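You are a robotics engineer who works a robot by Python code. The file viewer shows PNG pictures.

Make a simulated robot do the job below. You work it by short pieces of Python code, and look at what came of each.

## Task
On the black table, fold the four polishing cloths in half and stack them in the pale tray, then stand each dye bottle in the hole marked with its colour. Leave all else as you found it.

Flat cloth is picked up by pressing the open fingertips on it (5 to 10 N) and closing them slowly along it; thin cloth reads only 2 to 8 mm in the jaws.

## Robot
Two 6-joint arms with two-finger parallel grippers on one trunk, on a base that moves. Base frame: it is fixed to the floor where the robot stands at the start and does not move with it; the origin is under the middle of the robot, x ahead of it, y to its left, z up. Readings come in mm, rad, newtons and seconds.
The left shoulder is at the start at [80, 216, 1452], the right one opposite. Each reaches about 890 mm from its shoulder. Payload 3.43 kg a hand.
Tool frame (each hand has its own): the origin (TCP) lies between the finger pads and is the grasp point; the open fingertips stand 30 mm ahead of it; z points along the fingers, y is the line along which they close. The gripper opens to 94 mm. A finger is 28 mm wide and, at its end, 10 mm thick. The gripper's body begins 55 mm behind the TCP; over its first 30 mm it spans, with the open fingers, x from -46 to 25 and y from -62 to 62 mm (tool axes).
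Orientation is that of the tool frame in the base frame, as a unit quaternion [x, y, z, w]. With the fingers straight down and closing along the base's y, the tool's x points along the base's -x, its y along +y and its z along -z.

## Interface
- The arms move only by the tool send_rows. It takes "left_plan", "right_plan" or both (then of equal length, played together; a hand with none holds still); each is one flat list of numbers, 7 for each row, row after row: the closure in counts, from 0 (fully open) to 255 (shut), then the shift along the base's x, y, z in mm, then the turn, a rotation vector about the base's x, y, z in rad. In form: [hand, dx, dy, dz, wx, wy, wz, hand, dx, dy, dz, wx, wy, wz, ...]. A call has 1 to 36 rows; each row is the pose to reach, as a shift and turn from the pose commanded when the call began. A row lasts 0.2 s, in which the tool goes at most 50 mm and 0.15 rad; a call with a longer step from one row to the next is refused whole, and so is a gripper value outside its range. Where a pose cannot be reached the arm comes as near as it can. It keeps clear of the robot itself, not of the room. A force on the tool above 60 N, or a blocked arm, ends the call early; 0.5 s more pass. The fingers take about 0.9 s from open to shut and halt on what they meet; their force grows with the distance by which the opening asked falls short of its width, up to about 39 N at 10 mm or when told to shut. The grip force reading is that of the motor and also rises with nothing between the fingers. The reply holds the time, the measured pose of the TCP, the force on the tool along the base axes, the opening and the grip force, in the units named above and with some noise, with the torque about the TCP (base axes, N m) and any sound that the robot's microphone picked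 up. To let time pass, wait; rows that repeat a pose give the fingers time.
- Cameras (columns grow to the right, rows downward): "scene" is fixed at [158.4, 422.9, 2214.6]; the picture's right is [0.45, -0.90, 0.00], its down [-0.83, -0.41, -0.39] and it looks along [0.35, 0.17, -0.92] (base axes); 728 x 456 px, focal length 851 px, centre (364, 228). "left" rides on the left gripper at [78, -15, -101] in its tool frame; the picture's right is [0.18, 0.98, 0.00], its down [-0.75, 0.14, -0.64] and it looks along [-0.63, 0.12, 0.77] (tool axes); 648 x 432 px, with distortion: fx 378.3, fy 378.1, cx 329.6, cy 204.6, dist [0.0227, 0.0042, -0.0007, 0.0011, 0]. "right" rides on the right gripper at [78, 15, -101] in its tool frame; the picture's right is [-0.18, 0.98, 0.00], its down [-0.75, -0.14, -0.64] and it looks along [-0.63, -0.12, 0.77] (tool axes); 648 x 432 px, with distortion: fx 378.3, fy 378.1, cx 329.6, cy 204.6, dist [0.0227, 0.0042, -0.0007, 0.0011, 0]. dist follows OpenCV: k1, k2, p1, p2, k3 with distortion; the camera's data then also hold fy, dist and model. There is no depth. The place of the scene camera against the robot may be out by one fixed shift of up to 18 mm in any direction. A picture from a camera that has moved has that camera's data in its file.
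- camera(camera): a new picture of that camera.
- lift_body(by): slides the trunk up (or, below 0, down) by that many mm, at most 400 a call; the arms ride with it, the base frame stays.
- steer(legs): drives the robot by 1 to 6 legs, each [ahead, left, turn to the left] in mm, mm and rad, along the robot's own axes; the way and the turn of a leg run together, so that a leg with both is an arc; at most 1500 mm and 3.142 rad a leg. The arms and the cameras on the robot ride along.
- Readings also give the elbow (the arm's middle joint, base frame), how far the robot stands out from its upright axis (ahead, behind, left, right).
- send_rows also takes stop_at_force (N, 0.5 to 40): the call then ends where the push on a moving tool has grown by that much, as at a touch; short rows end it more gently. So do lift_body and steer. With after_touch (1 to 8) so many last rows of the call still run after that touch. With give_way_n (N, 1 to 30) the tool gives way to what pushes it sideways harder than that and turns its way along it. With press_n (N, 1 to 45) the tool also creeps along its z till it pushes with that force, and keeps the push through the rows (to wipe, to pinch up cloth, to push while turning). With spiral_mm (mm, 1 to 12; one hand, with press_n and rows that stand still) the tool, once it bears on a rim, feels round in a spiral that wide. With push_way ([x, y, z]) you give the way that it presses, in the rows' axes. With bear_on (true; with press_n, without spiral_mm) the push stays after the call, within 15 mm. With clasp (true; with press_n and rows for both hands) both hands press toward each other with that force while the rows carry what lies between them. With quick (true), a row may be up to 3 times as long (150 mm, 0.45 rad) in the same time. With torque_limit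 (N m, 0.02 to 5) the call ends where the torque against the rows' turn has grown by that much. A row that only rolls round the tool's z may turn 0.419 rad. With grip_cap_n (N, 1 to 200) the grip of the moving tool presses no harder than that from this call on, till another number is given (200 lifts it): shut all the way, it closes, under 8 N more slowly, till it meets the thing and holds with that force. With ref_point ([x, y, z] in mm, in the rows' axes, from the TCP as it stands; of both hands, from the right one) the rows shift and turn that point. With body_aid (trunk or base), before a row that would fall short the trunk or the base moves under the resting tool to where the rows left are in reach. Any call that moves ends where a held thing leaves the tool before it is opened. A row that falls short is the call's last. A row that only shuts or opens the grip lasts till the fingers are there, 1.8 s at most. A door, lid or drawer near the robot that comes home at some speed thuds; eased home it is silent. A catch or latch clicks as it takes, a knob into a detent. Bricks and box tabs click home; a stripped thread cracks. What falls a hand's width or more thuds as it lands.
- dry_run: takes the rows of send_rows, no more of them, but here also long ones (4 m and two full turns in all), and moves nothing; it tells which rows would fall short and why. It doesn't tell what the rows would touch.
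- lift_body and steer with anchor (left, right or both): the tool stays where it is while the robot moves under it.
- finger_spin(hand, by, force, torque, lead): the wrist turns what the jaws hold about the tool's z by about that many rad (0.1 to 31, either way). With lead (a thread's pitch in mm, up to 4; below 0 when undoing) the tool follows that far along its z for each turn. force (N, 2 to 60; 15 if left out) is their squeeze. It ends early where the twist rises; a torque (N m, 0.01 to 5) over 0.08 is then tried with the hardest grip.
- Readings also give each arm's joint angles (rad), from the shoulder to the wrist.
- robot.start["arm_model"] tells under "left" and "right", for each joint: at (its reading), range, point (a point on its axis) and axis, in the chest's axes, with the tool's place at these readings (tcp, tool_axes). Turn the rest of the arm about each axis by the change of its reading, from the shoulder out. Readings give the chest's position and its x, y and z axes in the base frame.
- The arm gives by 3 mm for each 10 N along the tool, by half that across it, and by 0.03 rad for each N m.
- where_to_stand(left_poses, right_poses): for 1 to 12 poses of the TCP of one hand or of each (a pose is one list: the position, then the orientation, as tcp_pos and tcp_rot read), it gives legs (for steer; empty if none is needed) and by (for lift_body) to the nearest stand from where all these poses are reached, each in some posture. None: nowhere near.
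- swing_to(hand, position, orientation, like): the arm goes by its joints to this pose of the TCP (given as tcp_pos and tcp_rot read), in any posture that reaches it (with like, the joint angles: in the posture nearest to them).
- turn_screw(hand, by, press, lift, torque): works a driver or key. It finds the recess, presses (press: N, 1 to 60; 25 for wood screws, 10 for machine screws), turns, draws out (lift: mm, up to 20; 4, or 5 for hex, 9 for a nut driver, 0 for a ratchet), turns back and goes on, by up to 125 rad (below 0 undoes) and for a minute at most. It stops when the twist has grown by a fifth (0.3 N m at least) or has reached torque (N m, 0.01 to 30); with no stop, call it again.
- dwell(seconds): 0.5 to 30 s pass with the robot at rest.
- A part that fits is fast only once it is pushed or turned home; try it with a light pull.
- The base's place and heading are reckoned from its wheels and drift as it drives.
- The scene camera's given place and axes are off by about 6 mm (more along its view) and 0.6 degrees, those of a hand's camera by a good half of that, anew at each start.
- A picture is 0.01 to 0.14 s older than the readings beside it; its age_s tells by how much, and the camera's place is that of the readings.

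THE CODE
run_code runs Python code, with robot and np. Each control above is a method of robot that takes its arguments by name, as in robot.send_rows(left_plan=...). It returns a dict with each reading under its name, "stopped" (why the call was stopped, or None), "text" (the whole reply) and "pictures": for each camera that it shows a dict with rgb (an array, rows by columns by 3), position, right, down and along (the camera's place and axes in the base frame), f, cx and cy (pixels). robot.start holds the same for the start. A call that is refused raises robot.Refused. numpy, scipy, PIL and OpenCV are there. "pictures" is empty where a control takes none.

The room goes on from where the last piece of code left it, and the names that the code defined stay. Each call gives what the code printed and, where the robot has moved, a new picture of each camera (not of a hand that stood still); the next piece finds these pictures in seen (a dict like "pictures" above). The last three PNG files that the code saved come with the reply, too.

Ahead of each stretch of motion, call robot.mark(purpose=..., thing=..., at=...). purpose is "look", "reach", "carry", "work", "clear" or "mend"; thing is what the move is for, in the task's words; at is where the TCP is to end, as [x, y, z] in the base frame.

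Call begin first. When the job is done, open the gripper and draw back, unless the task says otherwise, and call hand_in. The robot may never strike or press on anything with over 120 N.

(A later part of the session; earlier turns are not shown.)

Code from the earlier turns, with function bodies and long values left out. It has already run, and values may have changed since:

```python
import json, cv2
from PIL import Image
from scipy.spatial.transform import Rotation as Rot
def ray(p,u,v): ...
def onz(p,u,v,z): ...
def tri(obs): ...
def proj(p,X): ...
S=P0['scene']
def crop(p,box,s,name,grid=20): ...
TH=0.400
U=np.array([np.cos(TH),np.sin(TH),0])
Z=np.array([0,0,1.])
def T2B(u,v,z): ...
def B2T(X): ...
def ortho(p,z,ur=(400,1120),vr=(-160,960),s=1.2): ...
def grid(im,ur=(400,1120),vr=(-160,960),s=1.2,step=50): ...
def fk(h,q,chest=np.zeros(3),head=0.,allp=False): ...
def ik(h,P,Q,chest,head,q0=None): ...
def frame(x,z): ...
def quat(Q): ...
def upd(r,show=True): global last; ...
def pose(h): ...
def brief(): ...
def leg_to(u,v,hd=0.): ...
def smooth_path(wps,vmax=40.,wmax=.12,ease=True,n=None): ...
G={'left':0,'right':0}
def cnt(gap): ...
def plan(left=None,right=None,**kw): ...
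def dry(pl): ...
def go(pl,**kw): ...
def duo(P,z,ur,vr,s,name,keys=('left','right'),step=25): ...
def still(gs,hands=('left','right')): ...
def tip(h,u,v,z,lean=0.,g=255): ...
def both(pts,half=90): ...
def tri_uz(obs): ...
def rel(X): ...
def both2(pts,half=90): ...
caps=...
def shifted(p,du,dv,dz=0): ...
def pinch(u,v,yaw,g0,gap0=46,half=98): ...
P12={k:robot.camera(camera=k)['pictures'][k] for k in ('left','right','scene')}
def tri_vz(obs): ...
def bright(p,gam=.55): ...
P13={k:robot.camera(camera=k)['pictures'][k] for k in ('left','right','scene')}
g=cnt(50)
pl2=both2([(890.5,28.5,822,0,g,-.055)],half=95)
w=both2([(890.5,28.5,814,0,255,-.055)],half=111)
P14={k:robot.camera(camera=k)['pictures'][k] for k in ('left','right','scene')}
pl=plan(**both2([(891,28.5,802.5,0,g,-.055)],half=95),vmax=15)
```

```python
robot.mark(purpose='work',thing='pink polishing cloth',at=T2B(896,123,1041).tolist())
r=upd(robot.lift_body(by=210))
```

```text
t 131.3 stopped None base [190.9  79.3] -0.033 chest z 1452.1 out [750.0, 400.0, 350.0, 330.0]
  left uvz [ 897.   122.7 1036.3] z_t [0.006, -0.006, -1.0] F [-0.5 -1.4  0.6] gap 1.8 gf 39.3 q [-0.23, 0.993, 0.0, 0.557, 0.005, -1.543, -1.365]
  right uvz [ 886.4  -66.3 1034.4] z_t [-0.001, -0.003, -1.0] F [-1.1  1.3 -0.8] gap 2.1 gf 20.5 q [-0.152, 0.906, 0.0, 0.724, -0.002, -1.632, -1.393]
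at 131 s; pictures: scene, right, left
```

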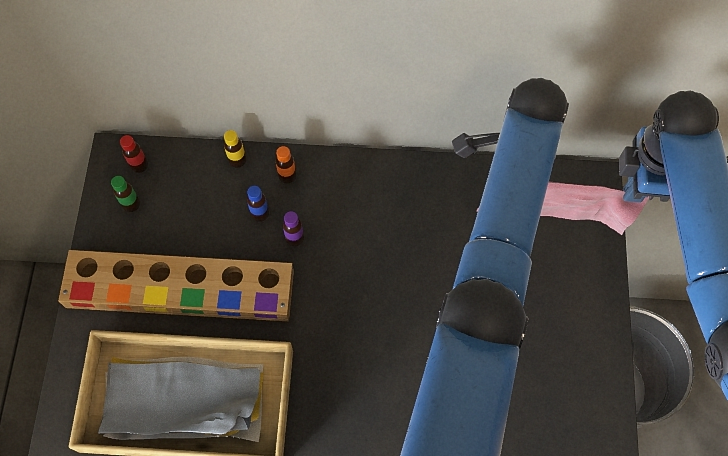

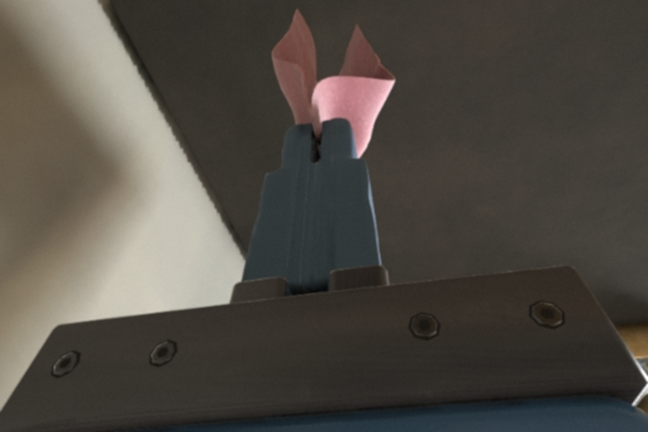

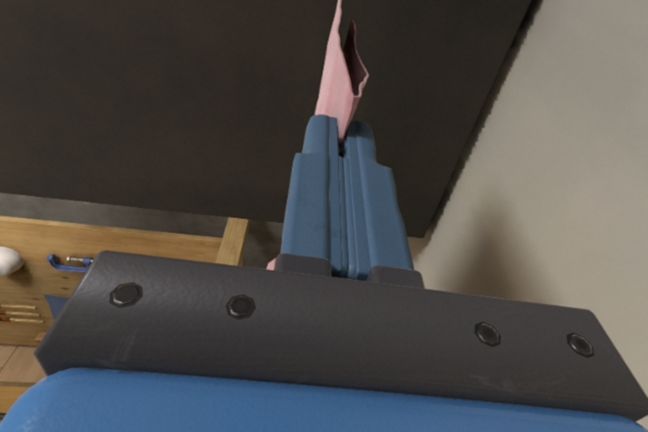

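```python
robot.mark(purpose='carry',thing='pink polishing cloth',at=T2B(525,720,872).tolist())
H=94.7
pl=plan(**both2([(796,70,998,15,255,-.033)],half=H),vmax=25);r=dry(pl);assert 'every row' in r['text']
r=go(pl)
r=upd(robot.steer(legs=[leg_to(101,462)]))
P15={k:robot.camera(camera=k)['pictures'][k] for k in ('left','right','scene')}
duo(P15,850,(440,900),(300,760),1.5,'d.png',step=50)
```

```text
rows 7 every row is in reach
t 133.2 stopped None base [190.9  79.3] -0.033 chest z 1452.2 out [630.0, 400.0, 350.0, 330.0]
  left uvz [ 791.   165.7 1027.7] z_t [0.256, -0.014, -0.967] F [ 0.1 -3.   2. ] gap 1.8 gf 39.0 q [-0.225, 0.389, 0.0, 1.599, -0.052, -1.735, -1.367]
  right uvz [ 785.2  -24.4 1027.3] z_t [0.256, -0.003, -0.967] F [ 0.9  1.6 -1.3] gap 2.1 gf 20.5 q [-0.276, 0.407, 0.0, 1.573, -0.066, -1.728, -1.311]
  | ["left joints allow a turn about the tool's z of: [1.571, -4.363]", "right joints allow a turn about the tool's z of: [4.189, -1.571]"]
t 135.9 stopped None base [100.4 449.5] 0.003 chest z 1452.2 out [630.0, 390.0, 340.0, 360.0]
  left uvz [ 695.7  560.3 1028.2] z_t [0.257, -0.008, -0.966] F [-0.6 -0.9  1. ] gap 1.8 gf 38.5 q [-0.225, 0.391, 0.0, 1.599, -0.052, -1.735, -1.367]
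  right uvz [ 695.8  370.4 1028.4] z_t [0.255, 0.003, -0.967] F [-0.8  2.6 -1.8] gap 2.1 gf 20.3 q [-0.278, 0.408, 0.0, 1.571, -0.066, -1.728, -1.309]
at 136 s; pictures: scene, right, left, d.png
```

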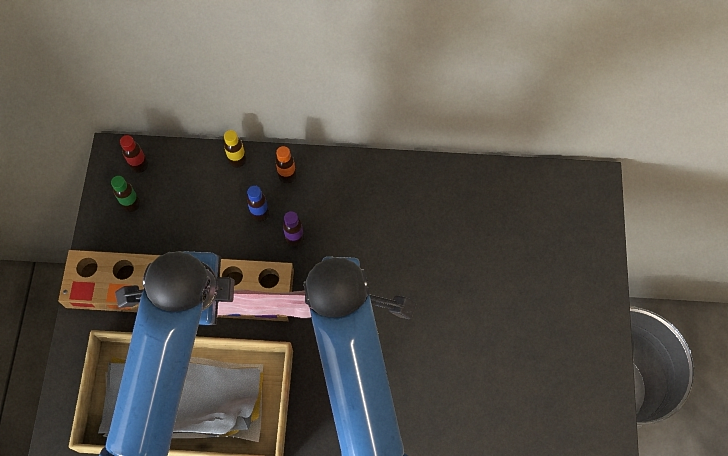

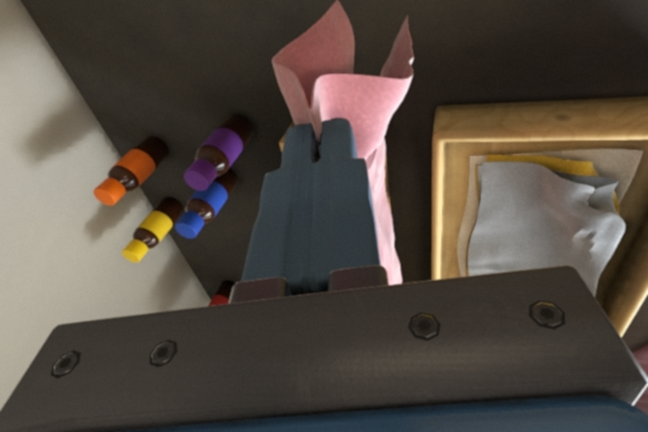

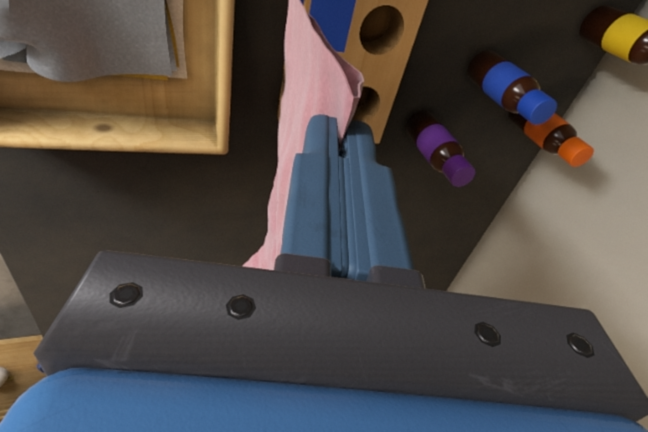

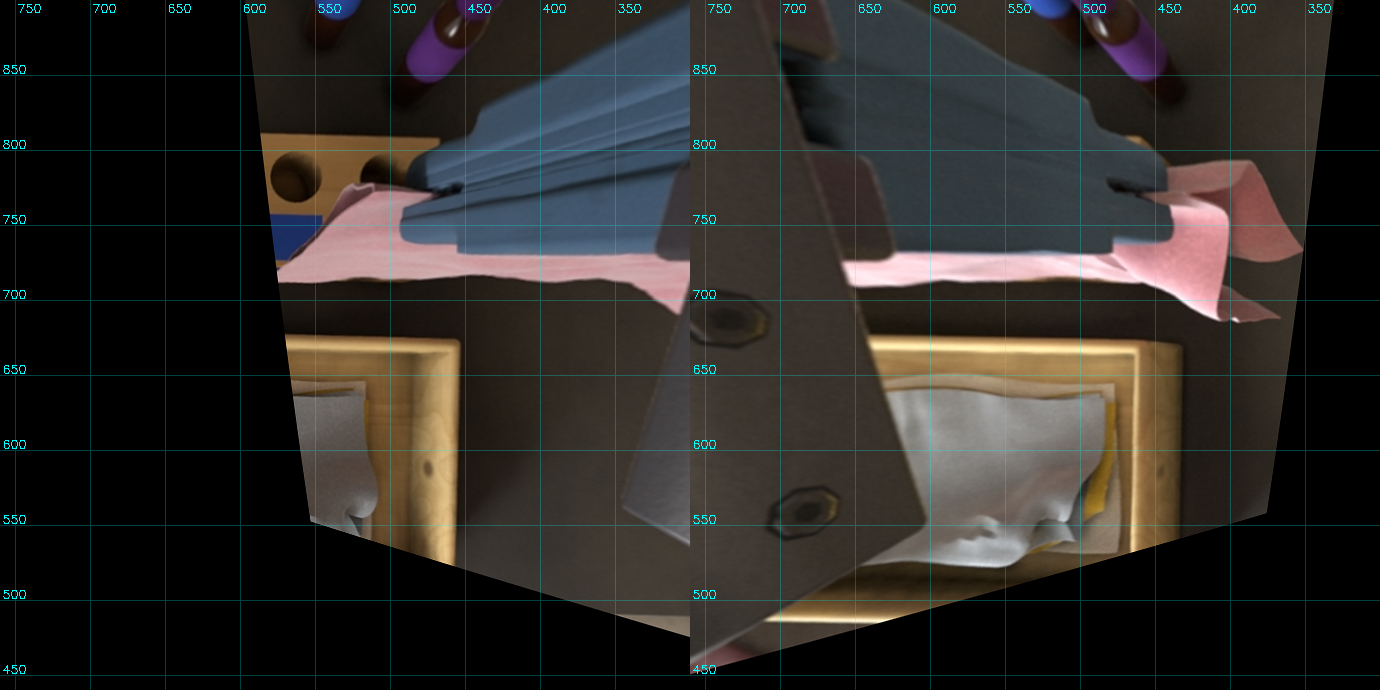

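```python
crop(P15['right'],(450,130,648,310),5,'a.png',10)
crop(P12['right'],(250,20,400,230),4,'b.png',10)
```

```text
at 136 s; pictures: a.png, b.png
```

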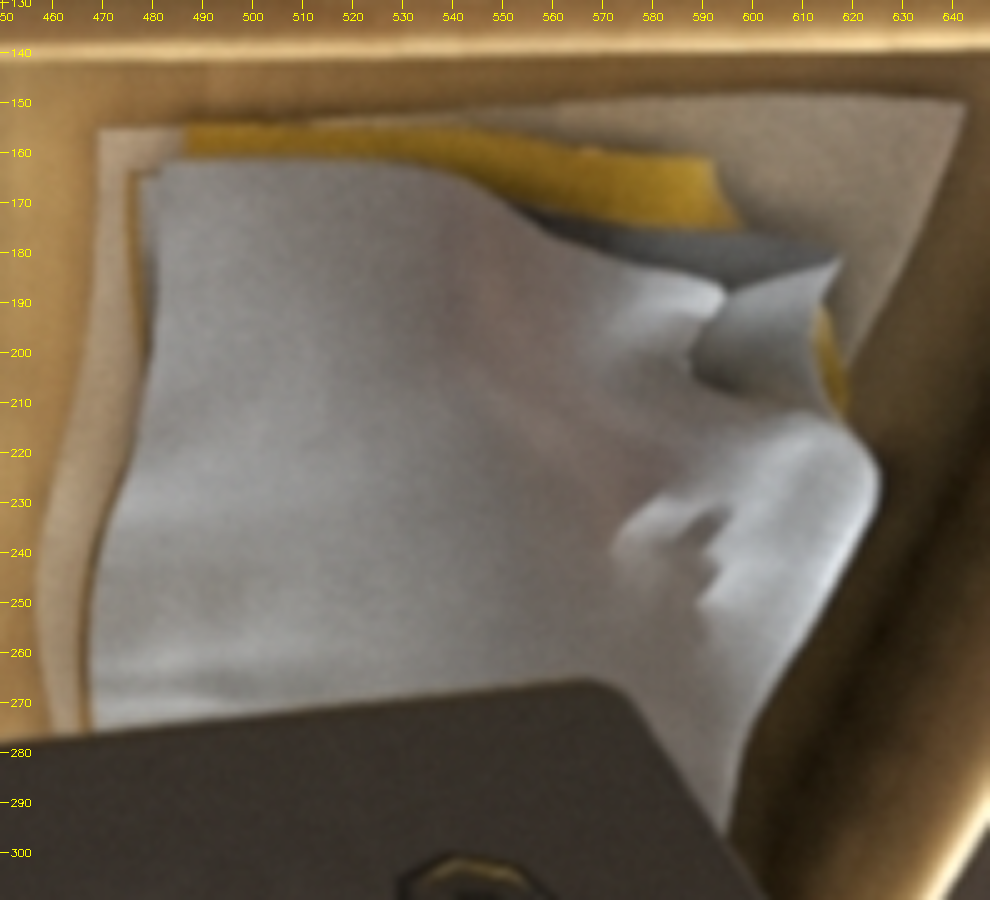

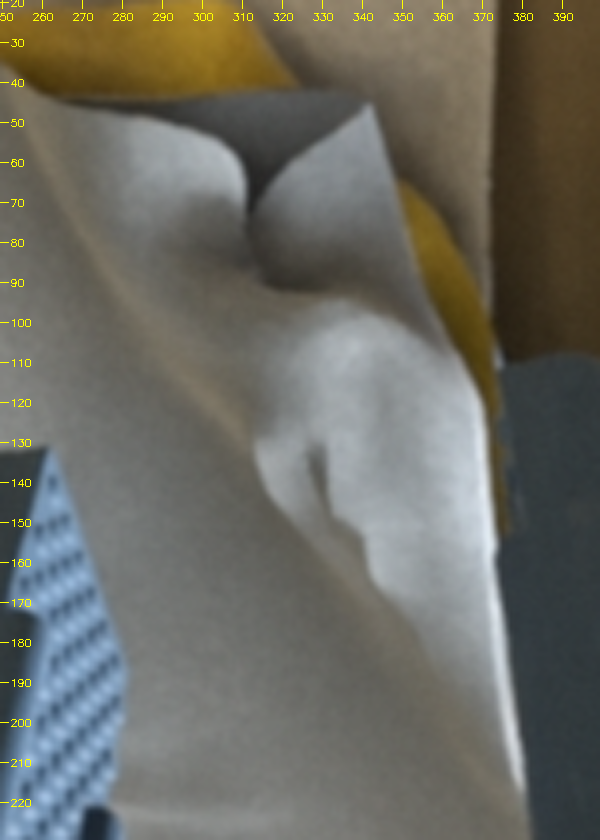

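```python
A=shifted(P12['right'],2.5,0)
for n,a,b in [('white corner',(169,35.5),(469.5,155.5)),('crease end',(342,46),(617.5,181)),('notch',(311.5,70),(595,188)),('dimple',(329,134),(592,233)),('yellow bump',(307,20),(591,162))]:
    x,e=tri([(A,*a),(P15['right'],*b)]);print(n,B2T(x),np.round(e,1))
print('crease',tri_uz([(A,370,130),(P15['right'],625,226)]),tri_uz([(A,378,210),(P15['right'],600,272)]))
```

```text
white corner [643.  501.8 814.3] [0. 0.]
crease end [533.4 514.  835.5] [0. 0.]
notch [549.3 520.5 840.2] [2.5 2.5]
dimple [544.9 555.4 853.2] [0.4 0.4]
yellow bump [551.8 501.6 826.5] [0.2 0.2]
crease [522.2 848.1] [524.3 844.3]
at 136 s; pictures: none, as the robot has not moved
```

```python
pl=plan(**both2([(712,590,994,15,255,0),(714,626,972,15,255,0)],half=H),vmax=32);r=dry(pl);assert 'every row' in r['text']
r=go(pl)
pl=plan(**both2([(702,626,950,15,255,0),(657,626,930,15,255,0),(602,626,893,19,255,0),(565,626,868,23,255,0),(539,626,856,27,255,0)],half=H),vmax=14)
r=dry(pl);assert 'every row' in r['text']
r=go(pl)
```

```text
rows 8 every row is in reach
t 138.6 stopped None base [100.5 449. ] 0.003 chest z 1452.2 out [640.0, 390.0, 370.0, 360.0]
  left uvz [ 707.1  718.2 1000.6] z_t [0.254, 0.002, -0.967] F [-0.3 -1.6  0.7] gap 1.8 gf 38.8 q [0.108, 0.375, 0.0, 1.534, 0.024, -1.653, -1.672]
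  right uvz [ 707.5  529.2 1000.1] z_t [0.255, 0.002, -0.967] F [ 0.1  1.6 -1.7] gap 2.1 gf 20.4 q [-0.553, 0.62, 0.0, 1.129, -0.131, -1.527, -1.025]
  | ["left joints allow a turn about the tool's z of: [1.222, -4.538]", "right joints allow a turn about the tool's z of: [4.014, -1.92]"]
rows 18 every row is in reach
t 142.5 stopped None base [100.5 449. ] 0.003 chest z 1452.2 out [450.0, 390.0, 380.0, 360.0]
  left uvz [524.8 720.  882.6] z_t [0.46, -0.001, -0.888] F [-0.1 -1.2  0.7] gap 1.8 gf 39.1 q [0.213, -0.269, 0.0, 1.868, 0.108, -1.134, -1.81]
  right uvz [525.2 530.8 882.8] z_t [0.456, -0.005, -0.89] F [-0.6  1.6 -1. ] gap 2.1 gf 21.0 q [-0.866, 0.098, 0.0, 1.496, -0.374, -1.297, -0.656]
  | ["left joints allow a turn about the tool's z of: [1.047, -4.712]", "right joints allow a turn about the tool's z of: [3.665, -2.269]"]
at 142 s; pictures: scene, right, left
```

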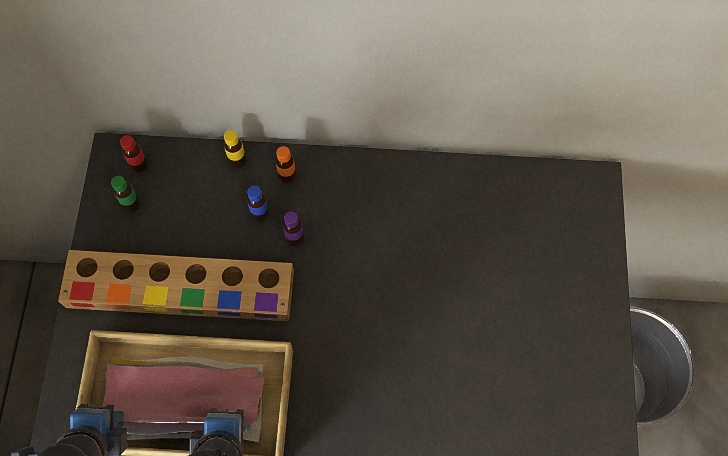

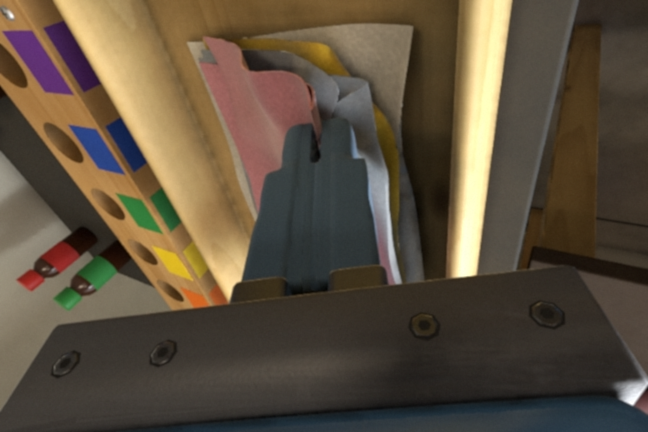

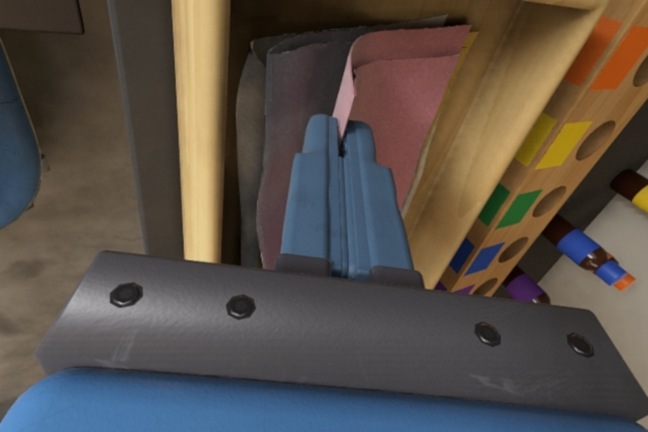

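```python
pl=plan(**both2([(538,626,848,31,255,0)],half=H),vmax=8,wmax=.04)
r=go(pl);assert not r['stopped']
robot.mark(purpose='clear',thing='pink polishing cloth',at=T2B(505,720,945).tolist())
r=go(still([cnt(20)]))
pl=plan(**both2([(524,626,870,30,cnt(20),0),(518,626,920,22,cnt(45),0)],half=H),vmax=20)
r=go(pl)
P16={k:robot.camera(camera=k)['pictures'][k] for k in ('left','right','scene')}
duo(P16,828,(440,720),(450,820),1.9,'d.png',step=25)
crop(P16['scene'],(60,320,310,456),5,'c.png',20)
```

```text
t 143.5 stopped None base [100.5 449. ] 0.003 chest z 1452.2 out [450.0, 390.0, 380.0, 360.0]
  left uvz [523.2 721.  874.6] z_t [0.516, 0.003, -0.856] F [-0.1 -1.7  1.6] gap 1.8 gf 38.6 q [0.225, -0.298, 0.0, 1.845, 0.133, -1.019, -1.834]
  right uvz [521.8 531.7 873.8] z_t [0.515, 0.004, -0.857] F [-0.6  1.8 -1.9] gap 2.1 gf 19.9 q [-0.895, 0.073, 0.0, 1.475, -0.442, -1.222, -0.59]
  | ["left joints allow a turn about the tool's z of: [1.047, -4.712]", "right joints allow a turn about the tool's z of: [3.491, -2.269]"]
t 144.3 stopped None base [100.6 449. ] 0.003 chest z 1452.2 out [460.0, 390.0, 380.0, 360.0]
  left uvz [523.  721.1 874. ] z_t [0.516, 0.003, -0.856] F [-0.5 -1.   1.9] gap 19.8 gf 0.0 q [0.227, -0.3, 0.0, 1.845, 0.134, -1.018, -1.834]
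  right uvz [522.1 531.8 873.5] z_t [0.515, 0.001, -0.857] F [-0.6  0.6 -2. ] gap 20.1 gf 0.1 q [-0.895, 0.075, 0.0, 1.473, -0.442, -1.222, -0.59]
  | ["left joints allow a turn about the tool's z of: [1.047, -4.712]", "right joints allow a turn about the tool's z of: [3.491, -2.269]"]
t 146.1 stopped None base [100.5 449. ] 0.003 chest z 1452.2 out [450.0, 390.0, 380.0, 360.0]
  left uvz [506.4 721.  948.2] z_t [0.372, -0.002, -0.928] F [ 0. -1.  1.] gap 45.3 gf 0.0 q [0.218, -0.264, 0.0, 2.094, 0.082, -1.457, -1.789]
  right uvz [506.7 530.9 948.4] z_t [0.378, 0.001, -0.926] F [-0.4 -0.4 -2.1] gap 45.0 gf 0.1 q [-0.869, 0.096, 0.0, 1.726, -0.293, -1.564, -0.74]
  | ["left joints allow a turn about the tool's z of: [1.222, -4.712]", "right joints allow a turn about the tool's z of: [3.665, -2.269]"]
at 146 s; pictures: scene, right, left, d.png, c.png
```

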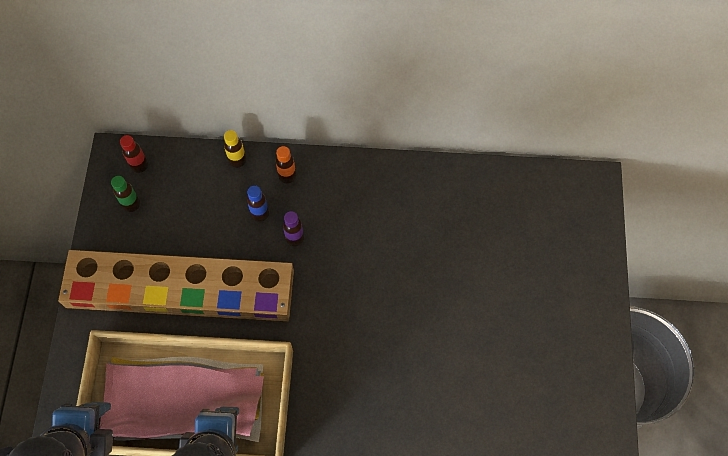

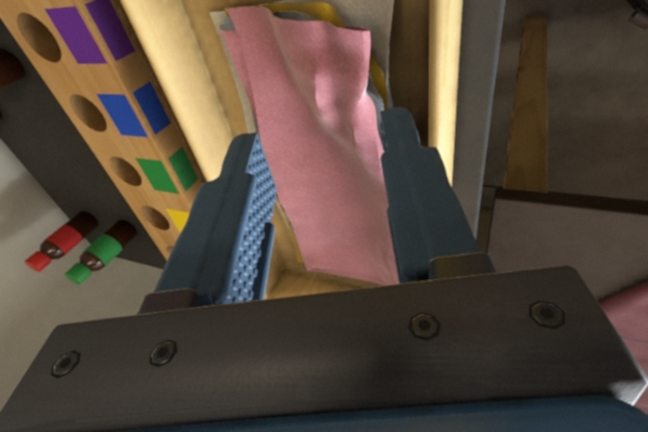

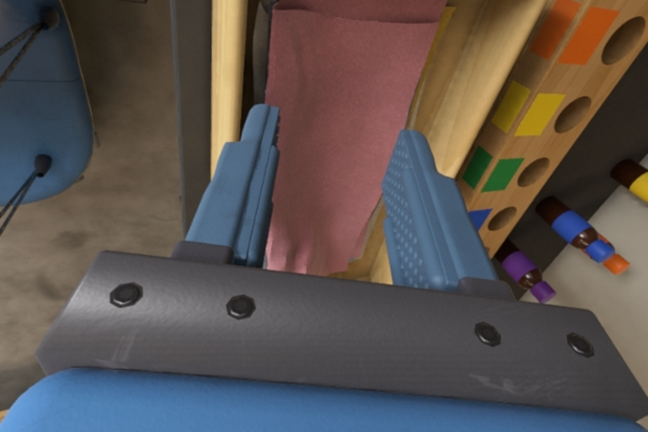

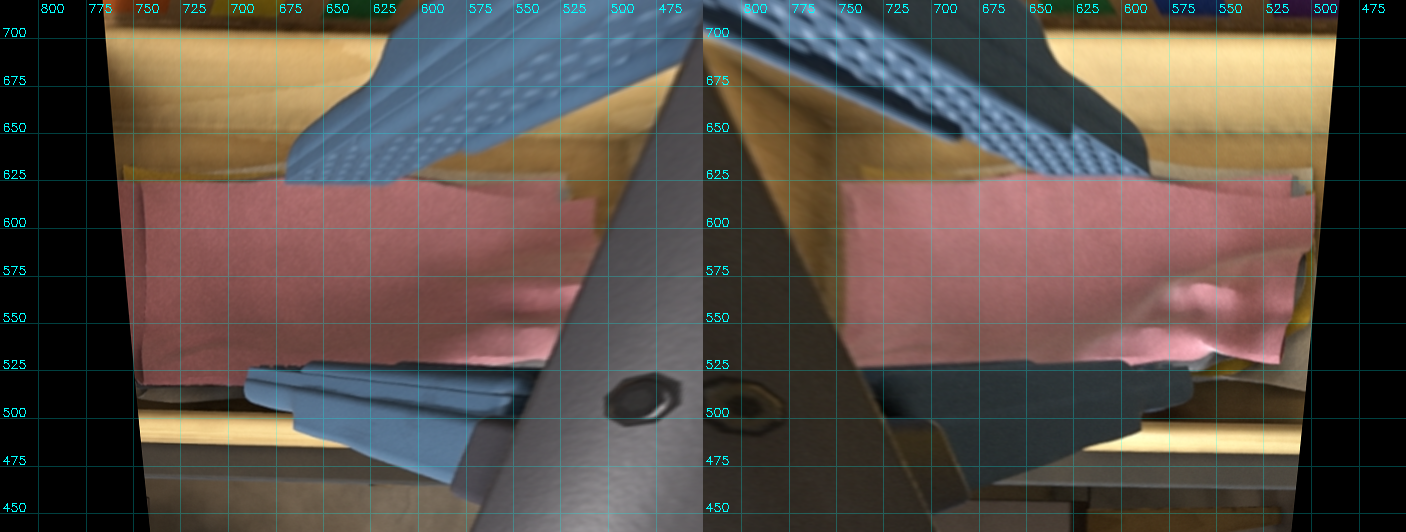

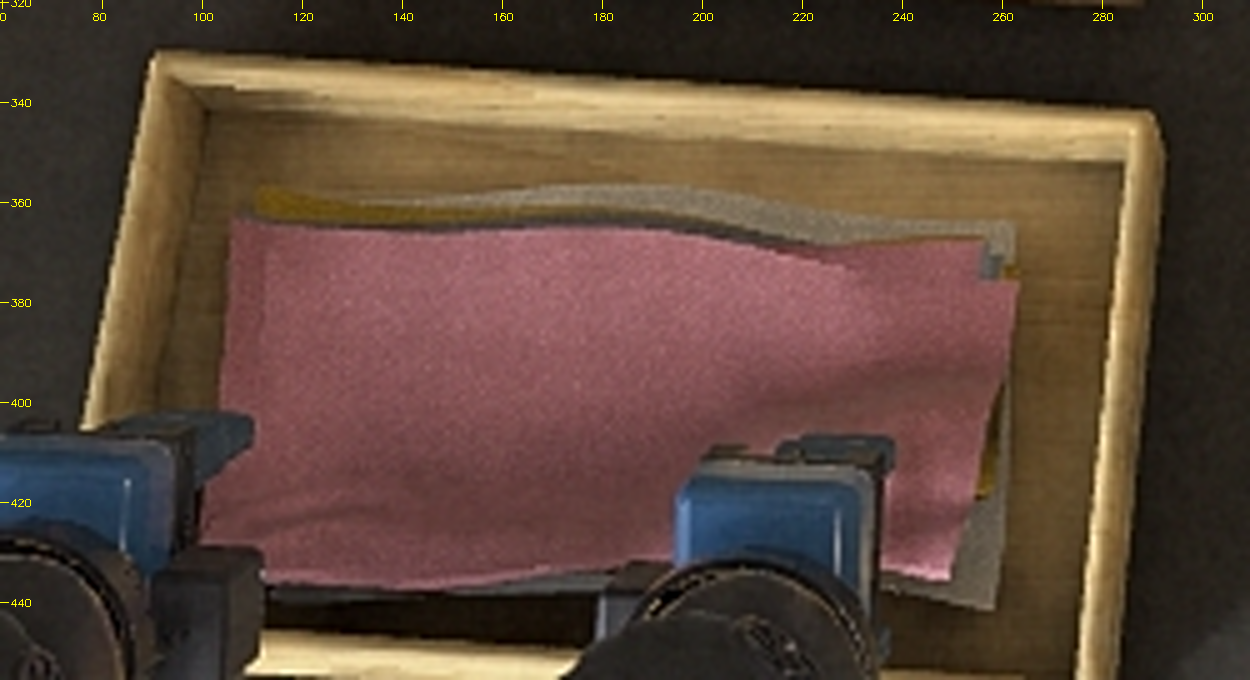

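```python
o=np.array([643.,501.8,814.3])-B2T(onz(S,262.3,363.7,814.3));print(o)
Sx=shifted(P16['scene'],o[0],o[1])
for n,a,b in [('crease end R',(370,30.5),(249.5,435.5)),('top corner R',(226,8.5),(263,376)),('low corner R',(222,31),(255.5,367.5))]:
    x,e=tri([(P16['right'],*a),(Sx,*b)]);print(n,B2T(x),np.round(e,1))
crop(P16['right'],(200,0,420,300),3,'a.png',20)
crop(P16['left'],(230,0,470,300),3,'b.png',20)
```

```text
[  4.3 -16.6   0. ]
crease end R [514.9 503.2 869.3] [1.5 1.5]
top corner R [619.5 497.8 826.5] [1. 1.]
low corner R [634.6 512.6 818.9] [0.9 0.9]
at 146 s; pictures: a.png, b.png
```

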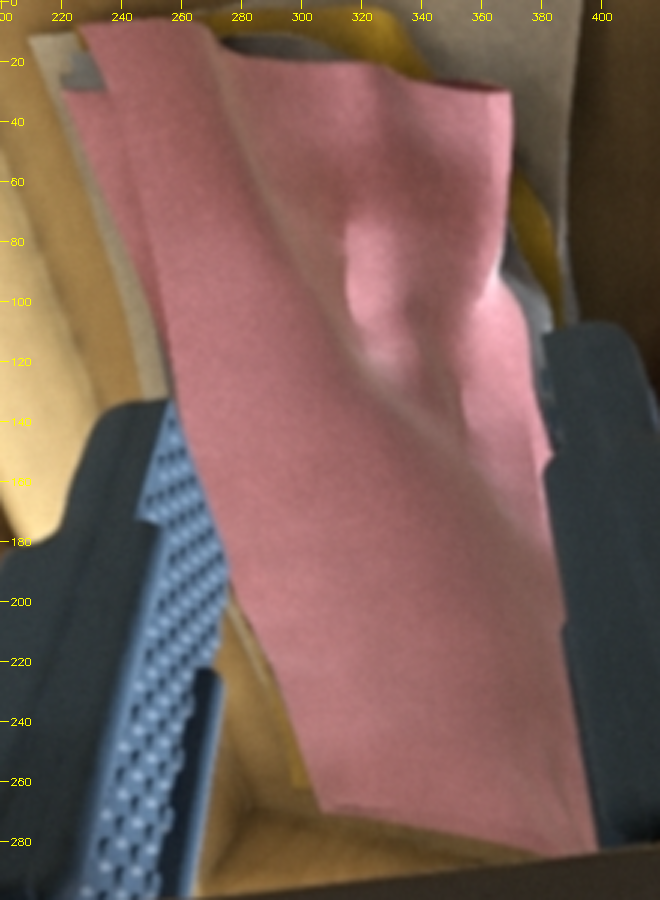

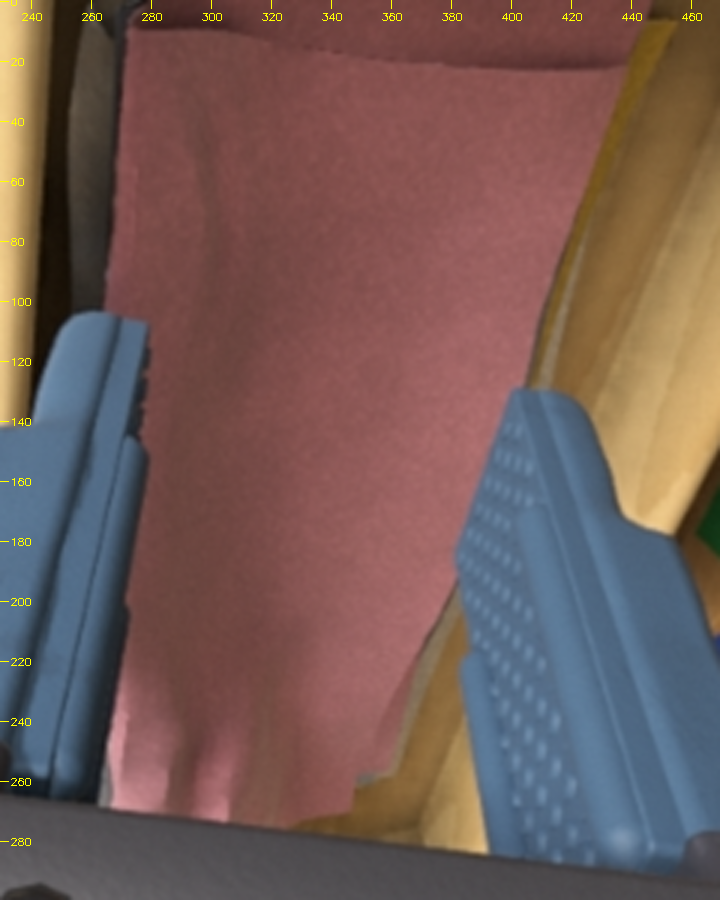

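```python
robot.mark(purpose='work',thing='stack of polishing cloths',at=T2B(538,538,856).tolist())
gp=cnt(24)
pl=plan(**both2([(546,626,880,0,gp,0)],half=88),vmax=25);r=go(pl)
pl=plan(**both2([(537,626,825,0,gp,0)],half=88),vmax=6);r=go(pl,stop_at_force=6)
Pb={k:robot.camera(camera=k)['pictures'][k] for k in ('left','right')}
Image.fromarray(np.hstack([Pb['left']['rgb'],Pb['right']['rgb']])).save('a.png')
robot.mark(purpose='clear',thing='stack of polishing cloths',at=T2B(520,538,945).tolist())
pl=plan(**both2([(536,626,865,0,gp,0),(525,626,918,12,gp,0)],half=88),vmax=20);r=go(pl)
P17={k:robot.camera(camera=k)['pictures'][k] for k in ('left','right','scene')}
crop(P17['scene'],(60,320,310,456),5,'c.png',20)
crop(P17['right'],(170,0,420,300),3,'b.png',20)
```

```text
t 147.7 stopped None base [100.6 449. ] 0.003 chest z 1452.2 out [500.0, 390.0, 370.0, 360.0]
  left uvz [546.4 714.  909.5] z_t [-0.001, 0.002, -1.0] F [-0.8  0.6  0.2] gap 25.2 gf 0.1 q [0.129, 0.042, 0.0, 1.716, -0.003, -1.759, -1.698]
  right uvz [545.8 537.7 910.2] z_t [-0.001, 0.002, -1.0] F [-0.6  0.4 -1.4] gap 25.5 gf 0.0 q [-0.689, 0.342, 0.0, 1.319, 0.002, -1.66, -0.88]
  | ["left joints allow a turn about the tool's z of: [1.222, -4.712]", "right joints allow a turn about the tool's z of: [3.84, -2.094]"]
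t 150.7 stopped None base [100.6 449. ] 0.003 chest z 1452.2 out [490.0, 390.0, 370.0, 360.0]
  left uvz [537.  714.3 855.2] z_t [-0.001, 0.002, -1.0] F [-0.  -0.9  0.7] gap 25.2 gf 0.0 q [0.133, 0.017, 0.0, 1.574, -0.002, -1.592, -1.702]
  right uvz [537.4 538.3 854.5] z_t [-0.001, 0.002, -1.0] F [ 1.   0.5 -0.8] gap 23.7 gf 0.3 q [-0.702, 0.344, 0.0, 1.141, 0.002, -1.485, -0.867]
  | ["left joints allow a turn about the tool's z of: [1.222, -4.712]", "right joints allow a turn about the tool's z of: [3.84, -2.094]"]
t 152.6 stopped None base [100.5 449. ] 0.003 chest z 1452.2 out [460.0, 390.0, 370.0, 360.0]
  left uvz [519.3 713.4 947.4] z_t [0.206, -0.002, -0.979] F [-0.3 -0.4 -0.1] gap 25.2 gf 0.1 q [0.161, -0.134, 0.0, 2.011, 0.035, -1.672, -1.73]
  right uvz [519.1 538.1 947.5] z_t [0.206, 0.003, -0.979] F [-0.   0.4 -0.4] gap 23.7 gf 0.0 q [-0.794, 0.199, 0.0, 1.625, -0.147, -1.674, -0.801]
  | ["left joints allow a turn about the tool's z of: [1.222, -4.712]", "right joints allow a turn about the tool's z of: [3.665, -2.094]"]
at 153 s; pictures: scene, right, left, a.png, c.png, b.png
```

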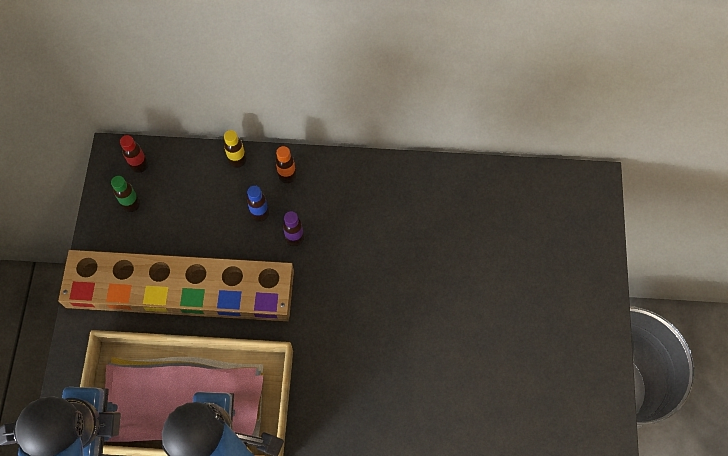

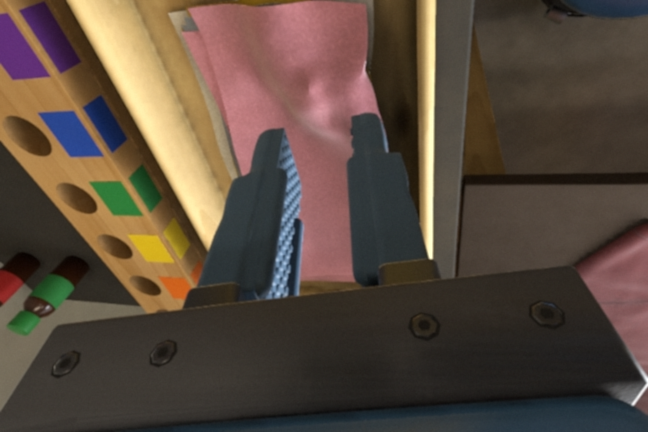

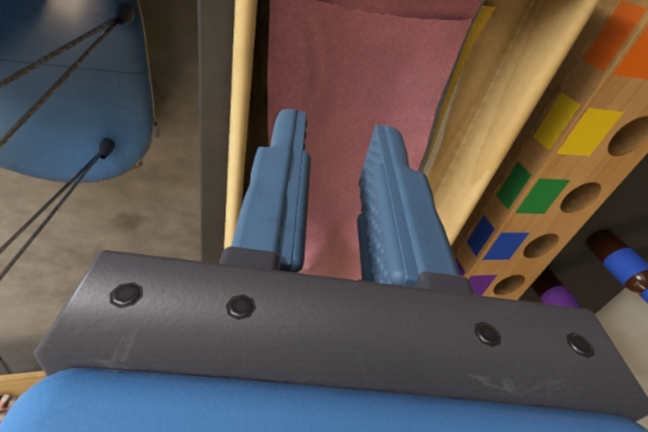

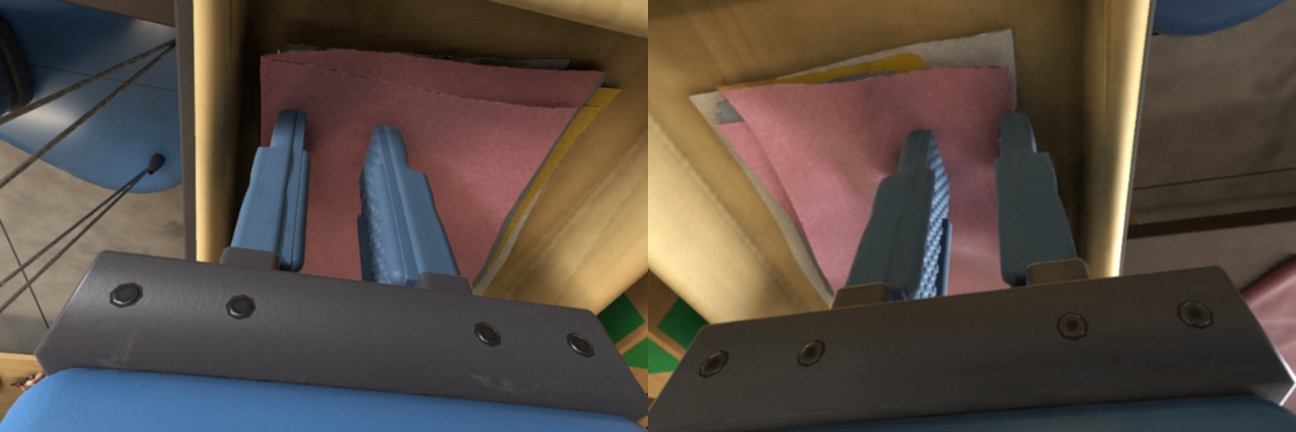

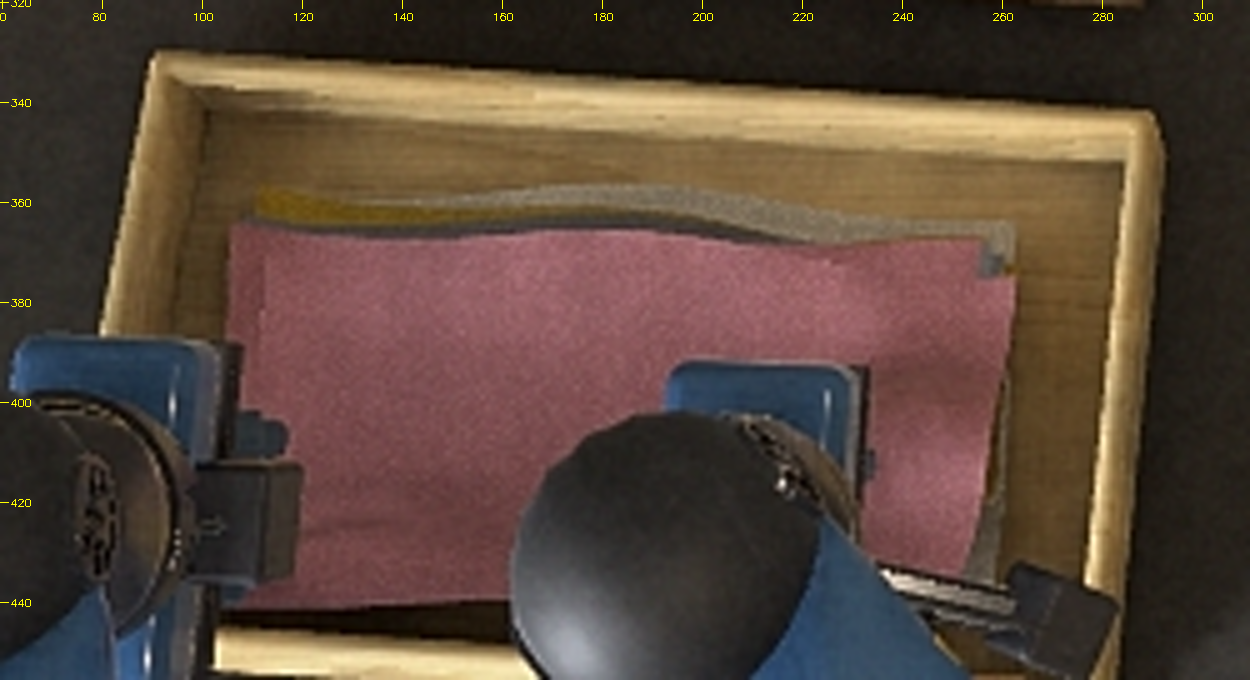

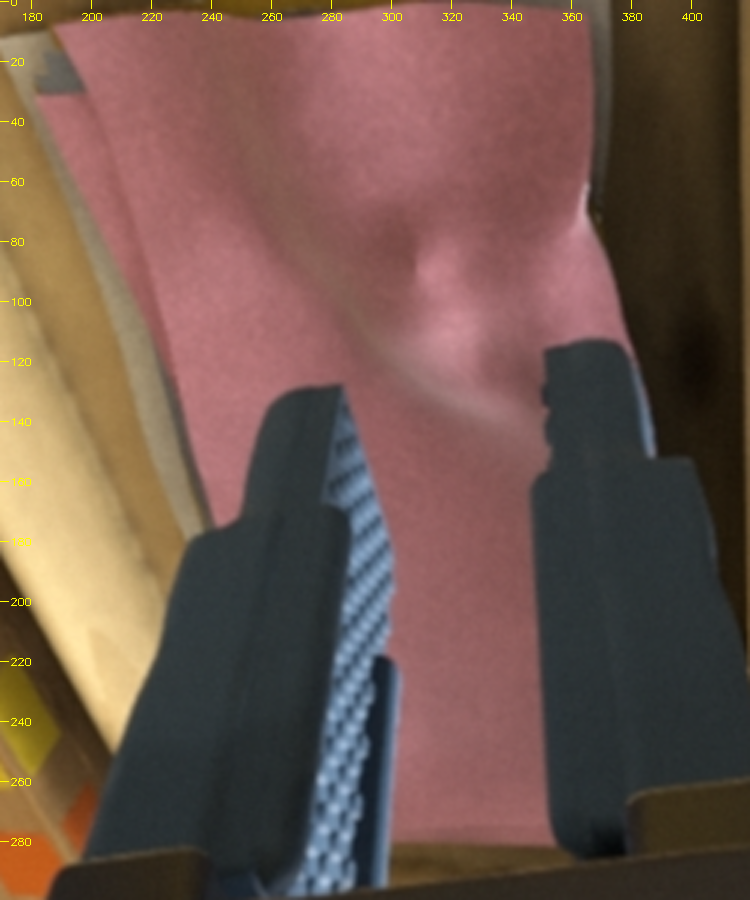

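```python
def hsv(p): return cv2.cvtColor(p['rgb'],cv2.COLOR_RGB2HSV)
# rack top height from the coloured squares, left against right camera and view against view
views=[('P16L',P16['left']),('P17L',P17['left']),('P16R',P16['right']),('P17R',P17['right']),('P15L',P15['left'])]
ur=(700,830);vr=(450,870)
Image.fromarray(np.vstack([grid(ortho(p,846,ur,vr,2.2),ur,vr,2.2,25) for n,p in views[:4]]+[grid(ortho(shifted(S,4.3,-16.6),846,ur,vr,2.2),ur,vr,2.2,25)])).save('a.png')
def btool(u,v,z,lean,g=0):
    a=np.radians(lean);zt=-Z*np.cos(a)+U*np.sin(a)
    return (T2B(u,v,z)-30*zt,frame(-U,zt),g)
B={k:B2T(onz(shifted(S,4.3,-15),*c,890))[:2] for k,c in caps.items()};print(B)
HV=dict(purple=505,blue=568,green=631,yellow=694,orange=757,red=820)
for cz in (1280,1300):
  ch=T2B(205,449,cz)
  for k,l in [('purple',25),('blue',25),('green',25),('orange',38),('yellow',38),('red',38)]:
    o=[]
    for (u,v,z) in [(*B[k],878),(B[k][0]-20,B[k][1],995),(783,HV[k],995),(783,HV[k],885)]:
        P,Q,_=btool(u+6,v,z,l);q,e=ik('left',P,Q,ch,TH,[0,.6,0,1.2,0,-1.4,0]);el=fk('left',q,ch,TH,True)[2][3]
        o.append((round(e),round(float(q[3]),2),round(float(q[5]),2),round(el[2])))
    print(cz,k,o)
```

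```text
{'red': array([1008.3,  775.9]), 'green': array([928.9, 777.5]), 'yellow': array([1029.9,  594.6]), 'orange': array([1004.2,  498.7]), 'blue': array([924. , 540.9]), 'purple': array([879.8, 472.9])}
1280 purple [(0, 1.39, -1.57, 999), (0, 1.62, -1.89, 1023), (11, 1.96, -2.01, 978), (0, 1.84, -1.76, 949)]
1280 blue [(0, 1.28, -1.5, 1015), (0, 1.52, -1.83, 1036), (16, 2.03, -2.01, 969), (0, 1.91, -1.77, 943)]
1280 green [(0, 1.26, -1.49, 1017), (0, 1.51, -1.82, 1038), (18, 2.06, -2.01, 964), (0, 1.95, -1.77, 939)]
1280 orange [(0, 0.93, -1.08, 1053), (0, 1.26, -1.44, 1059), (0, 2.17, -1.85, 949), (0, 2.02, -1.51, 926)]
1280 yellow [(0, 0.87, -1.04, 1061), (0, 1.23, -1.4, 1064), (0, 2.21, -1.85, 945), (0, 2.05, -1.5, 924)]
1280 red [(0, 0.99, -1.1, 1043), (0, 1.31, -1.45, 1051), (0, 2.1, -1.84, 955), (0, 1.95, -1.52, 931)]
1300 purple [(0, 1.36, -1.52, 1015), (0, 1.61, -1.85, 1035), (0, 1.95, -2.0, 994), (0, 1.81, -1.7, 966)]
1300 blue [(0, 1.24, -1.45, 1031), (0, 1.5, -1.78, 1048), (4, 2.02, -2.01, 986), (0, 1.88, -1.71, 959)]
1300 green [(0, 1.22, -1.44, 1033), (0, 1.49, -1.77, 1050), (5, 2.05, -2.01, 981), (0, 1.91, -1.71, 956)]
1300 orange [(0, 0.86, -1.02, 1073), (0, 1.24, -1.39, 1072), (0, 2.15, -1.78, 963), (0, 1.98, -1.45, 944)]
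1300 yellow [(0, 0.8, -0.97, 1082), (0, 1.2, -1.36, 1077), (0, 2.19, -1.79, 960), (0, 2.01, -1.44, 942)]
1300 red [(0, 0.93, -1.04, 1062), (0, 1.29, -1.4, 1064), (0, 2.08, -1.78, 969), (0, 1.91, -1.46, 949)]
at 153 s; pictures: a.png
```

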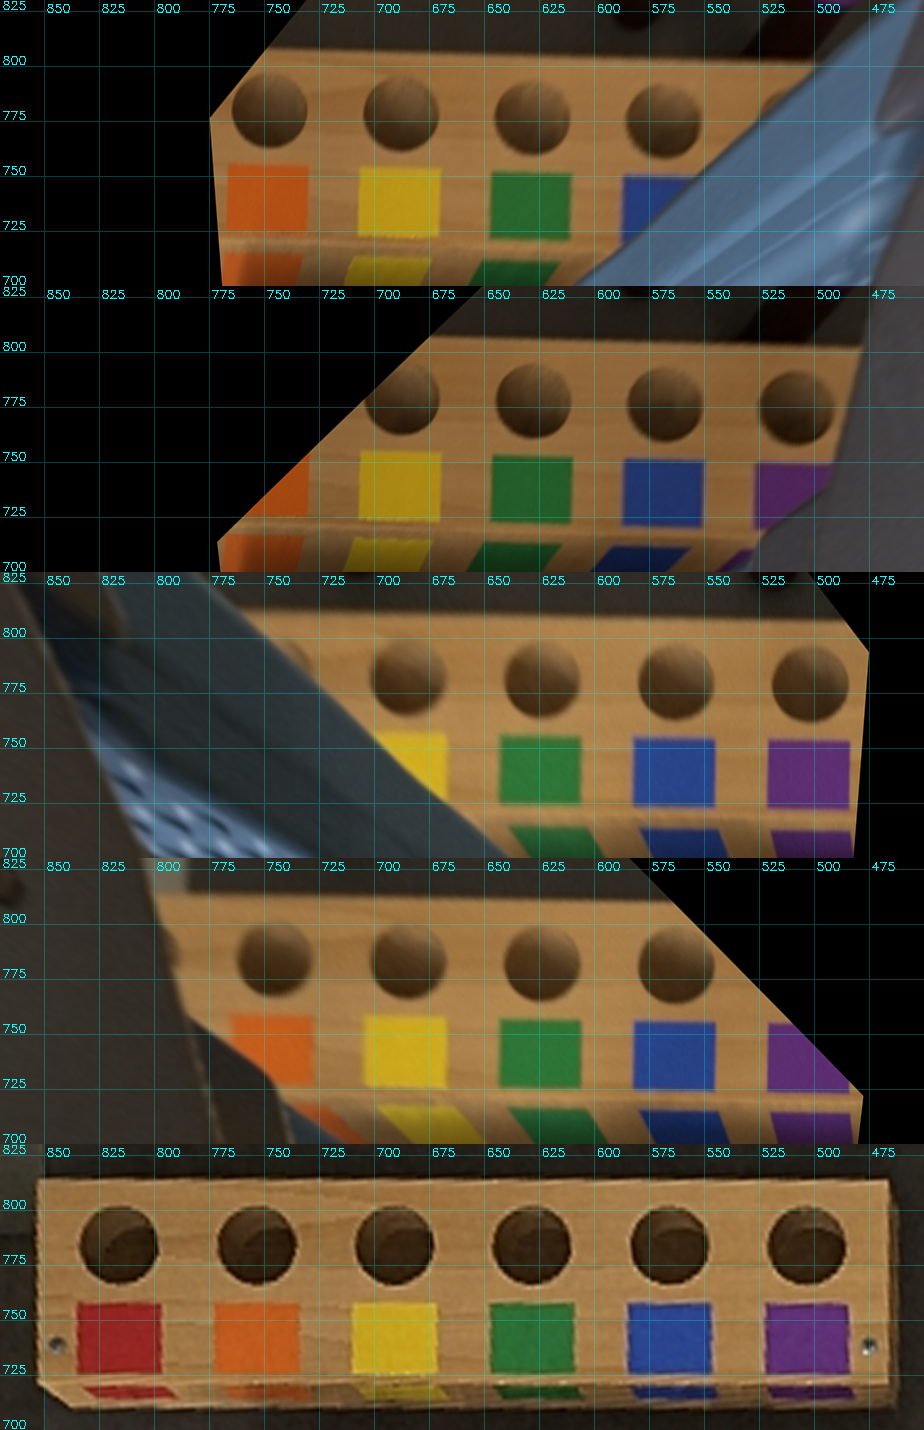

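```python
gb=cnt(44)
robot.mark(purpose='reach',thing='purple dye bottle',at=btool(885,473,877,28)[0].tolist())
P,Q=pose('left')
lw=[(T2B(620,640,1050),Rot.from_rotvec(.5*Rot.from_matrix(btool(0,0,0,28)[1]@Q.T).as_rotvec()).as_matrix()@Q,gb),btool(885-38-104,473,877+72+152,28,gb)]
rw=[tip('right',610,390,1015,20,G['right']),tip('right',700,170,1090,30,G['right'])]
pl=plan(left=lw,right=rw,vmax=45);r=dry(pl);assert 'every row' in r['text']
r=go(pl);assert not r['stopped']
r=upd(robot.steer(legs=[leg_to(204,449,.003)]));assert not r['stopped']
r=upd(robot.lift_body(by=-152))
```

```text
rows 16 every row is in reach
t 156.5 stopped None base [100.5 449. ] 0.003 chest z 1452.2 out [660.0, 390.0, 340.0, 380.0]
  left uvz [ 728.7  473.9 1127.6] z_t [0.472, 0.004, -0.882] F [-0.4 -0.5 -0.4] gap 43.2 gf 0.1 q [-0.403, 0.518, 0.0, 1.667, -0.192, -1.724, 0.333]
  right uvz [ 684.8  170.1 1116.1] z_t [0.499, 0.0, -0.867] F [ 0.1  1.2 -0.6] gap 23.7 gf 0.1 q [0.159, 0.3, 0.0, 1.974, 0.079, -1.756, -1.696]
  | ["left joints allow a turn about the tool's z of: [3.316, -2.618]", "right joints allow a turn about the tool's z of: [4.712, -1.222]"]
t 158.7 stopped None base [200.9 452.5] -0.004 chest z 1452.2 out [660.0, 390.0, 340.0, 380.0]
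  left uvz [ 830.7  472.2 1126.7] z_t [0.471, 0.002, -0.882] F [-0.8 -0.9  0.6] gap 43.2 gf 0.1 q [-0.403, 0.517, 0.0, 1.669, -0.192, -1.724, 0.332]
  right uvz [ 786.5  168.8 1115.1] z_t [0.497, -0.001, -0.868] F [ 0.6  0.9 -0.7] gap 23.7 gf 0.1 q [0.159, 0.298, 0.0, 1.974, 0.079, -1.756, -1.696]
t 161.1 stopped None base [200.9 452.5] -0.004 chest z 1300.4 out [660.0, 390.0, 340.0, 380.0]
  left uvz [829.4 472.2 976.3] z_t [0.473, 0.002, -0.881] F [-1.2 -0.9  1.2] gap 43.2 gf 0.0 q [-0.403, 0.518, 0.0, 1.669, -0.192, -1.726, 0.332]
  right uvz [785.4 168.4 964.8] z_t [0.499, -0.0, -0.867] F [-0.5  0.4 -1.9] gap 23.7 gf 0.1 q [0.159, 0.3, 0.0, 1.974, 0.079, -1.758, -1.696]
at 161 s; pictures: scene, right, left
```

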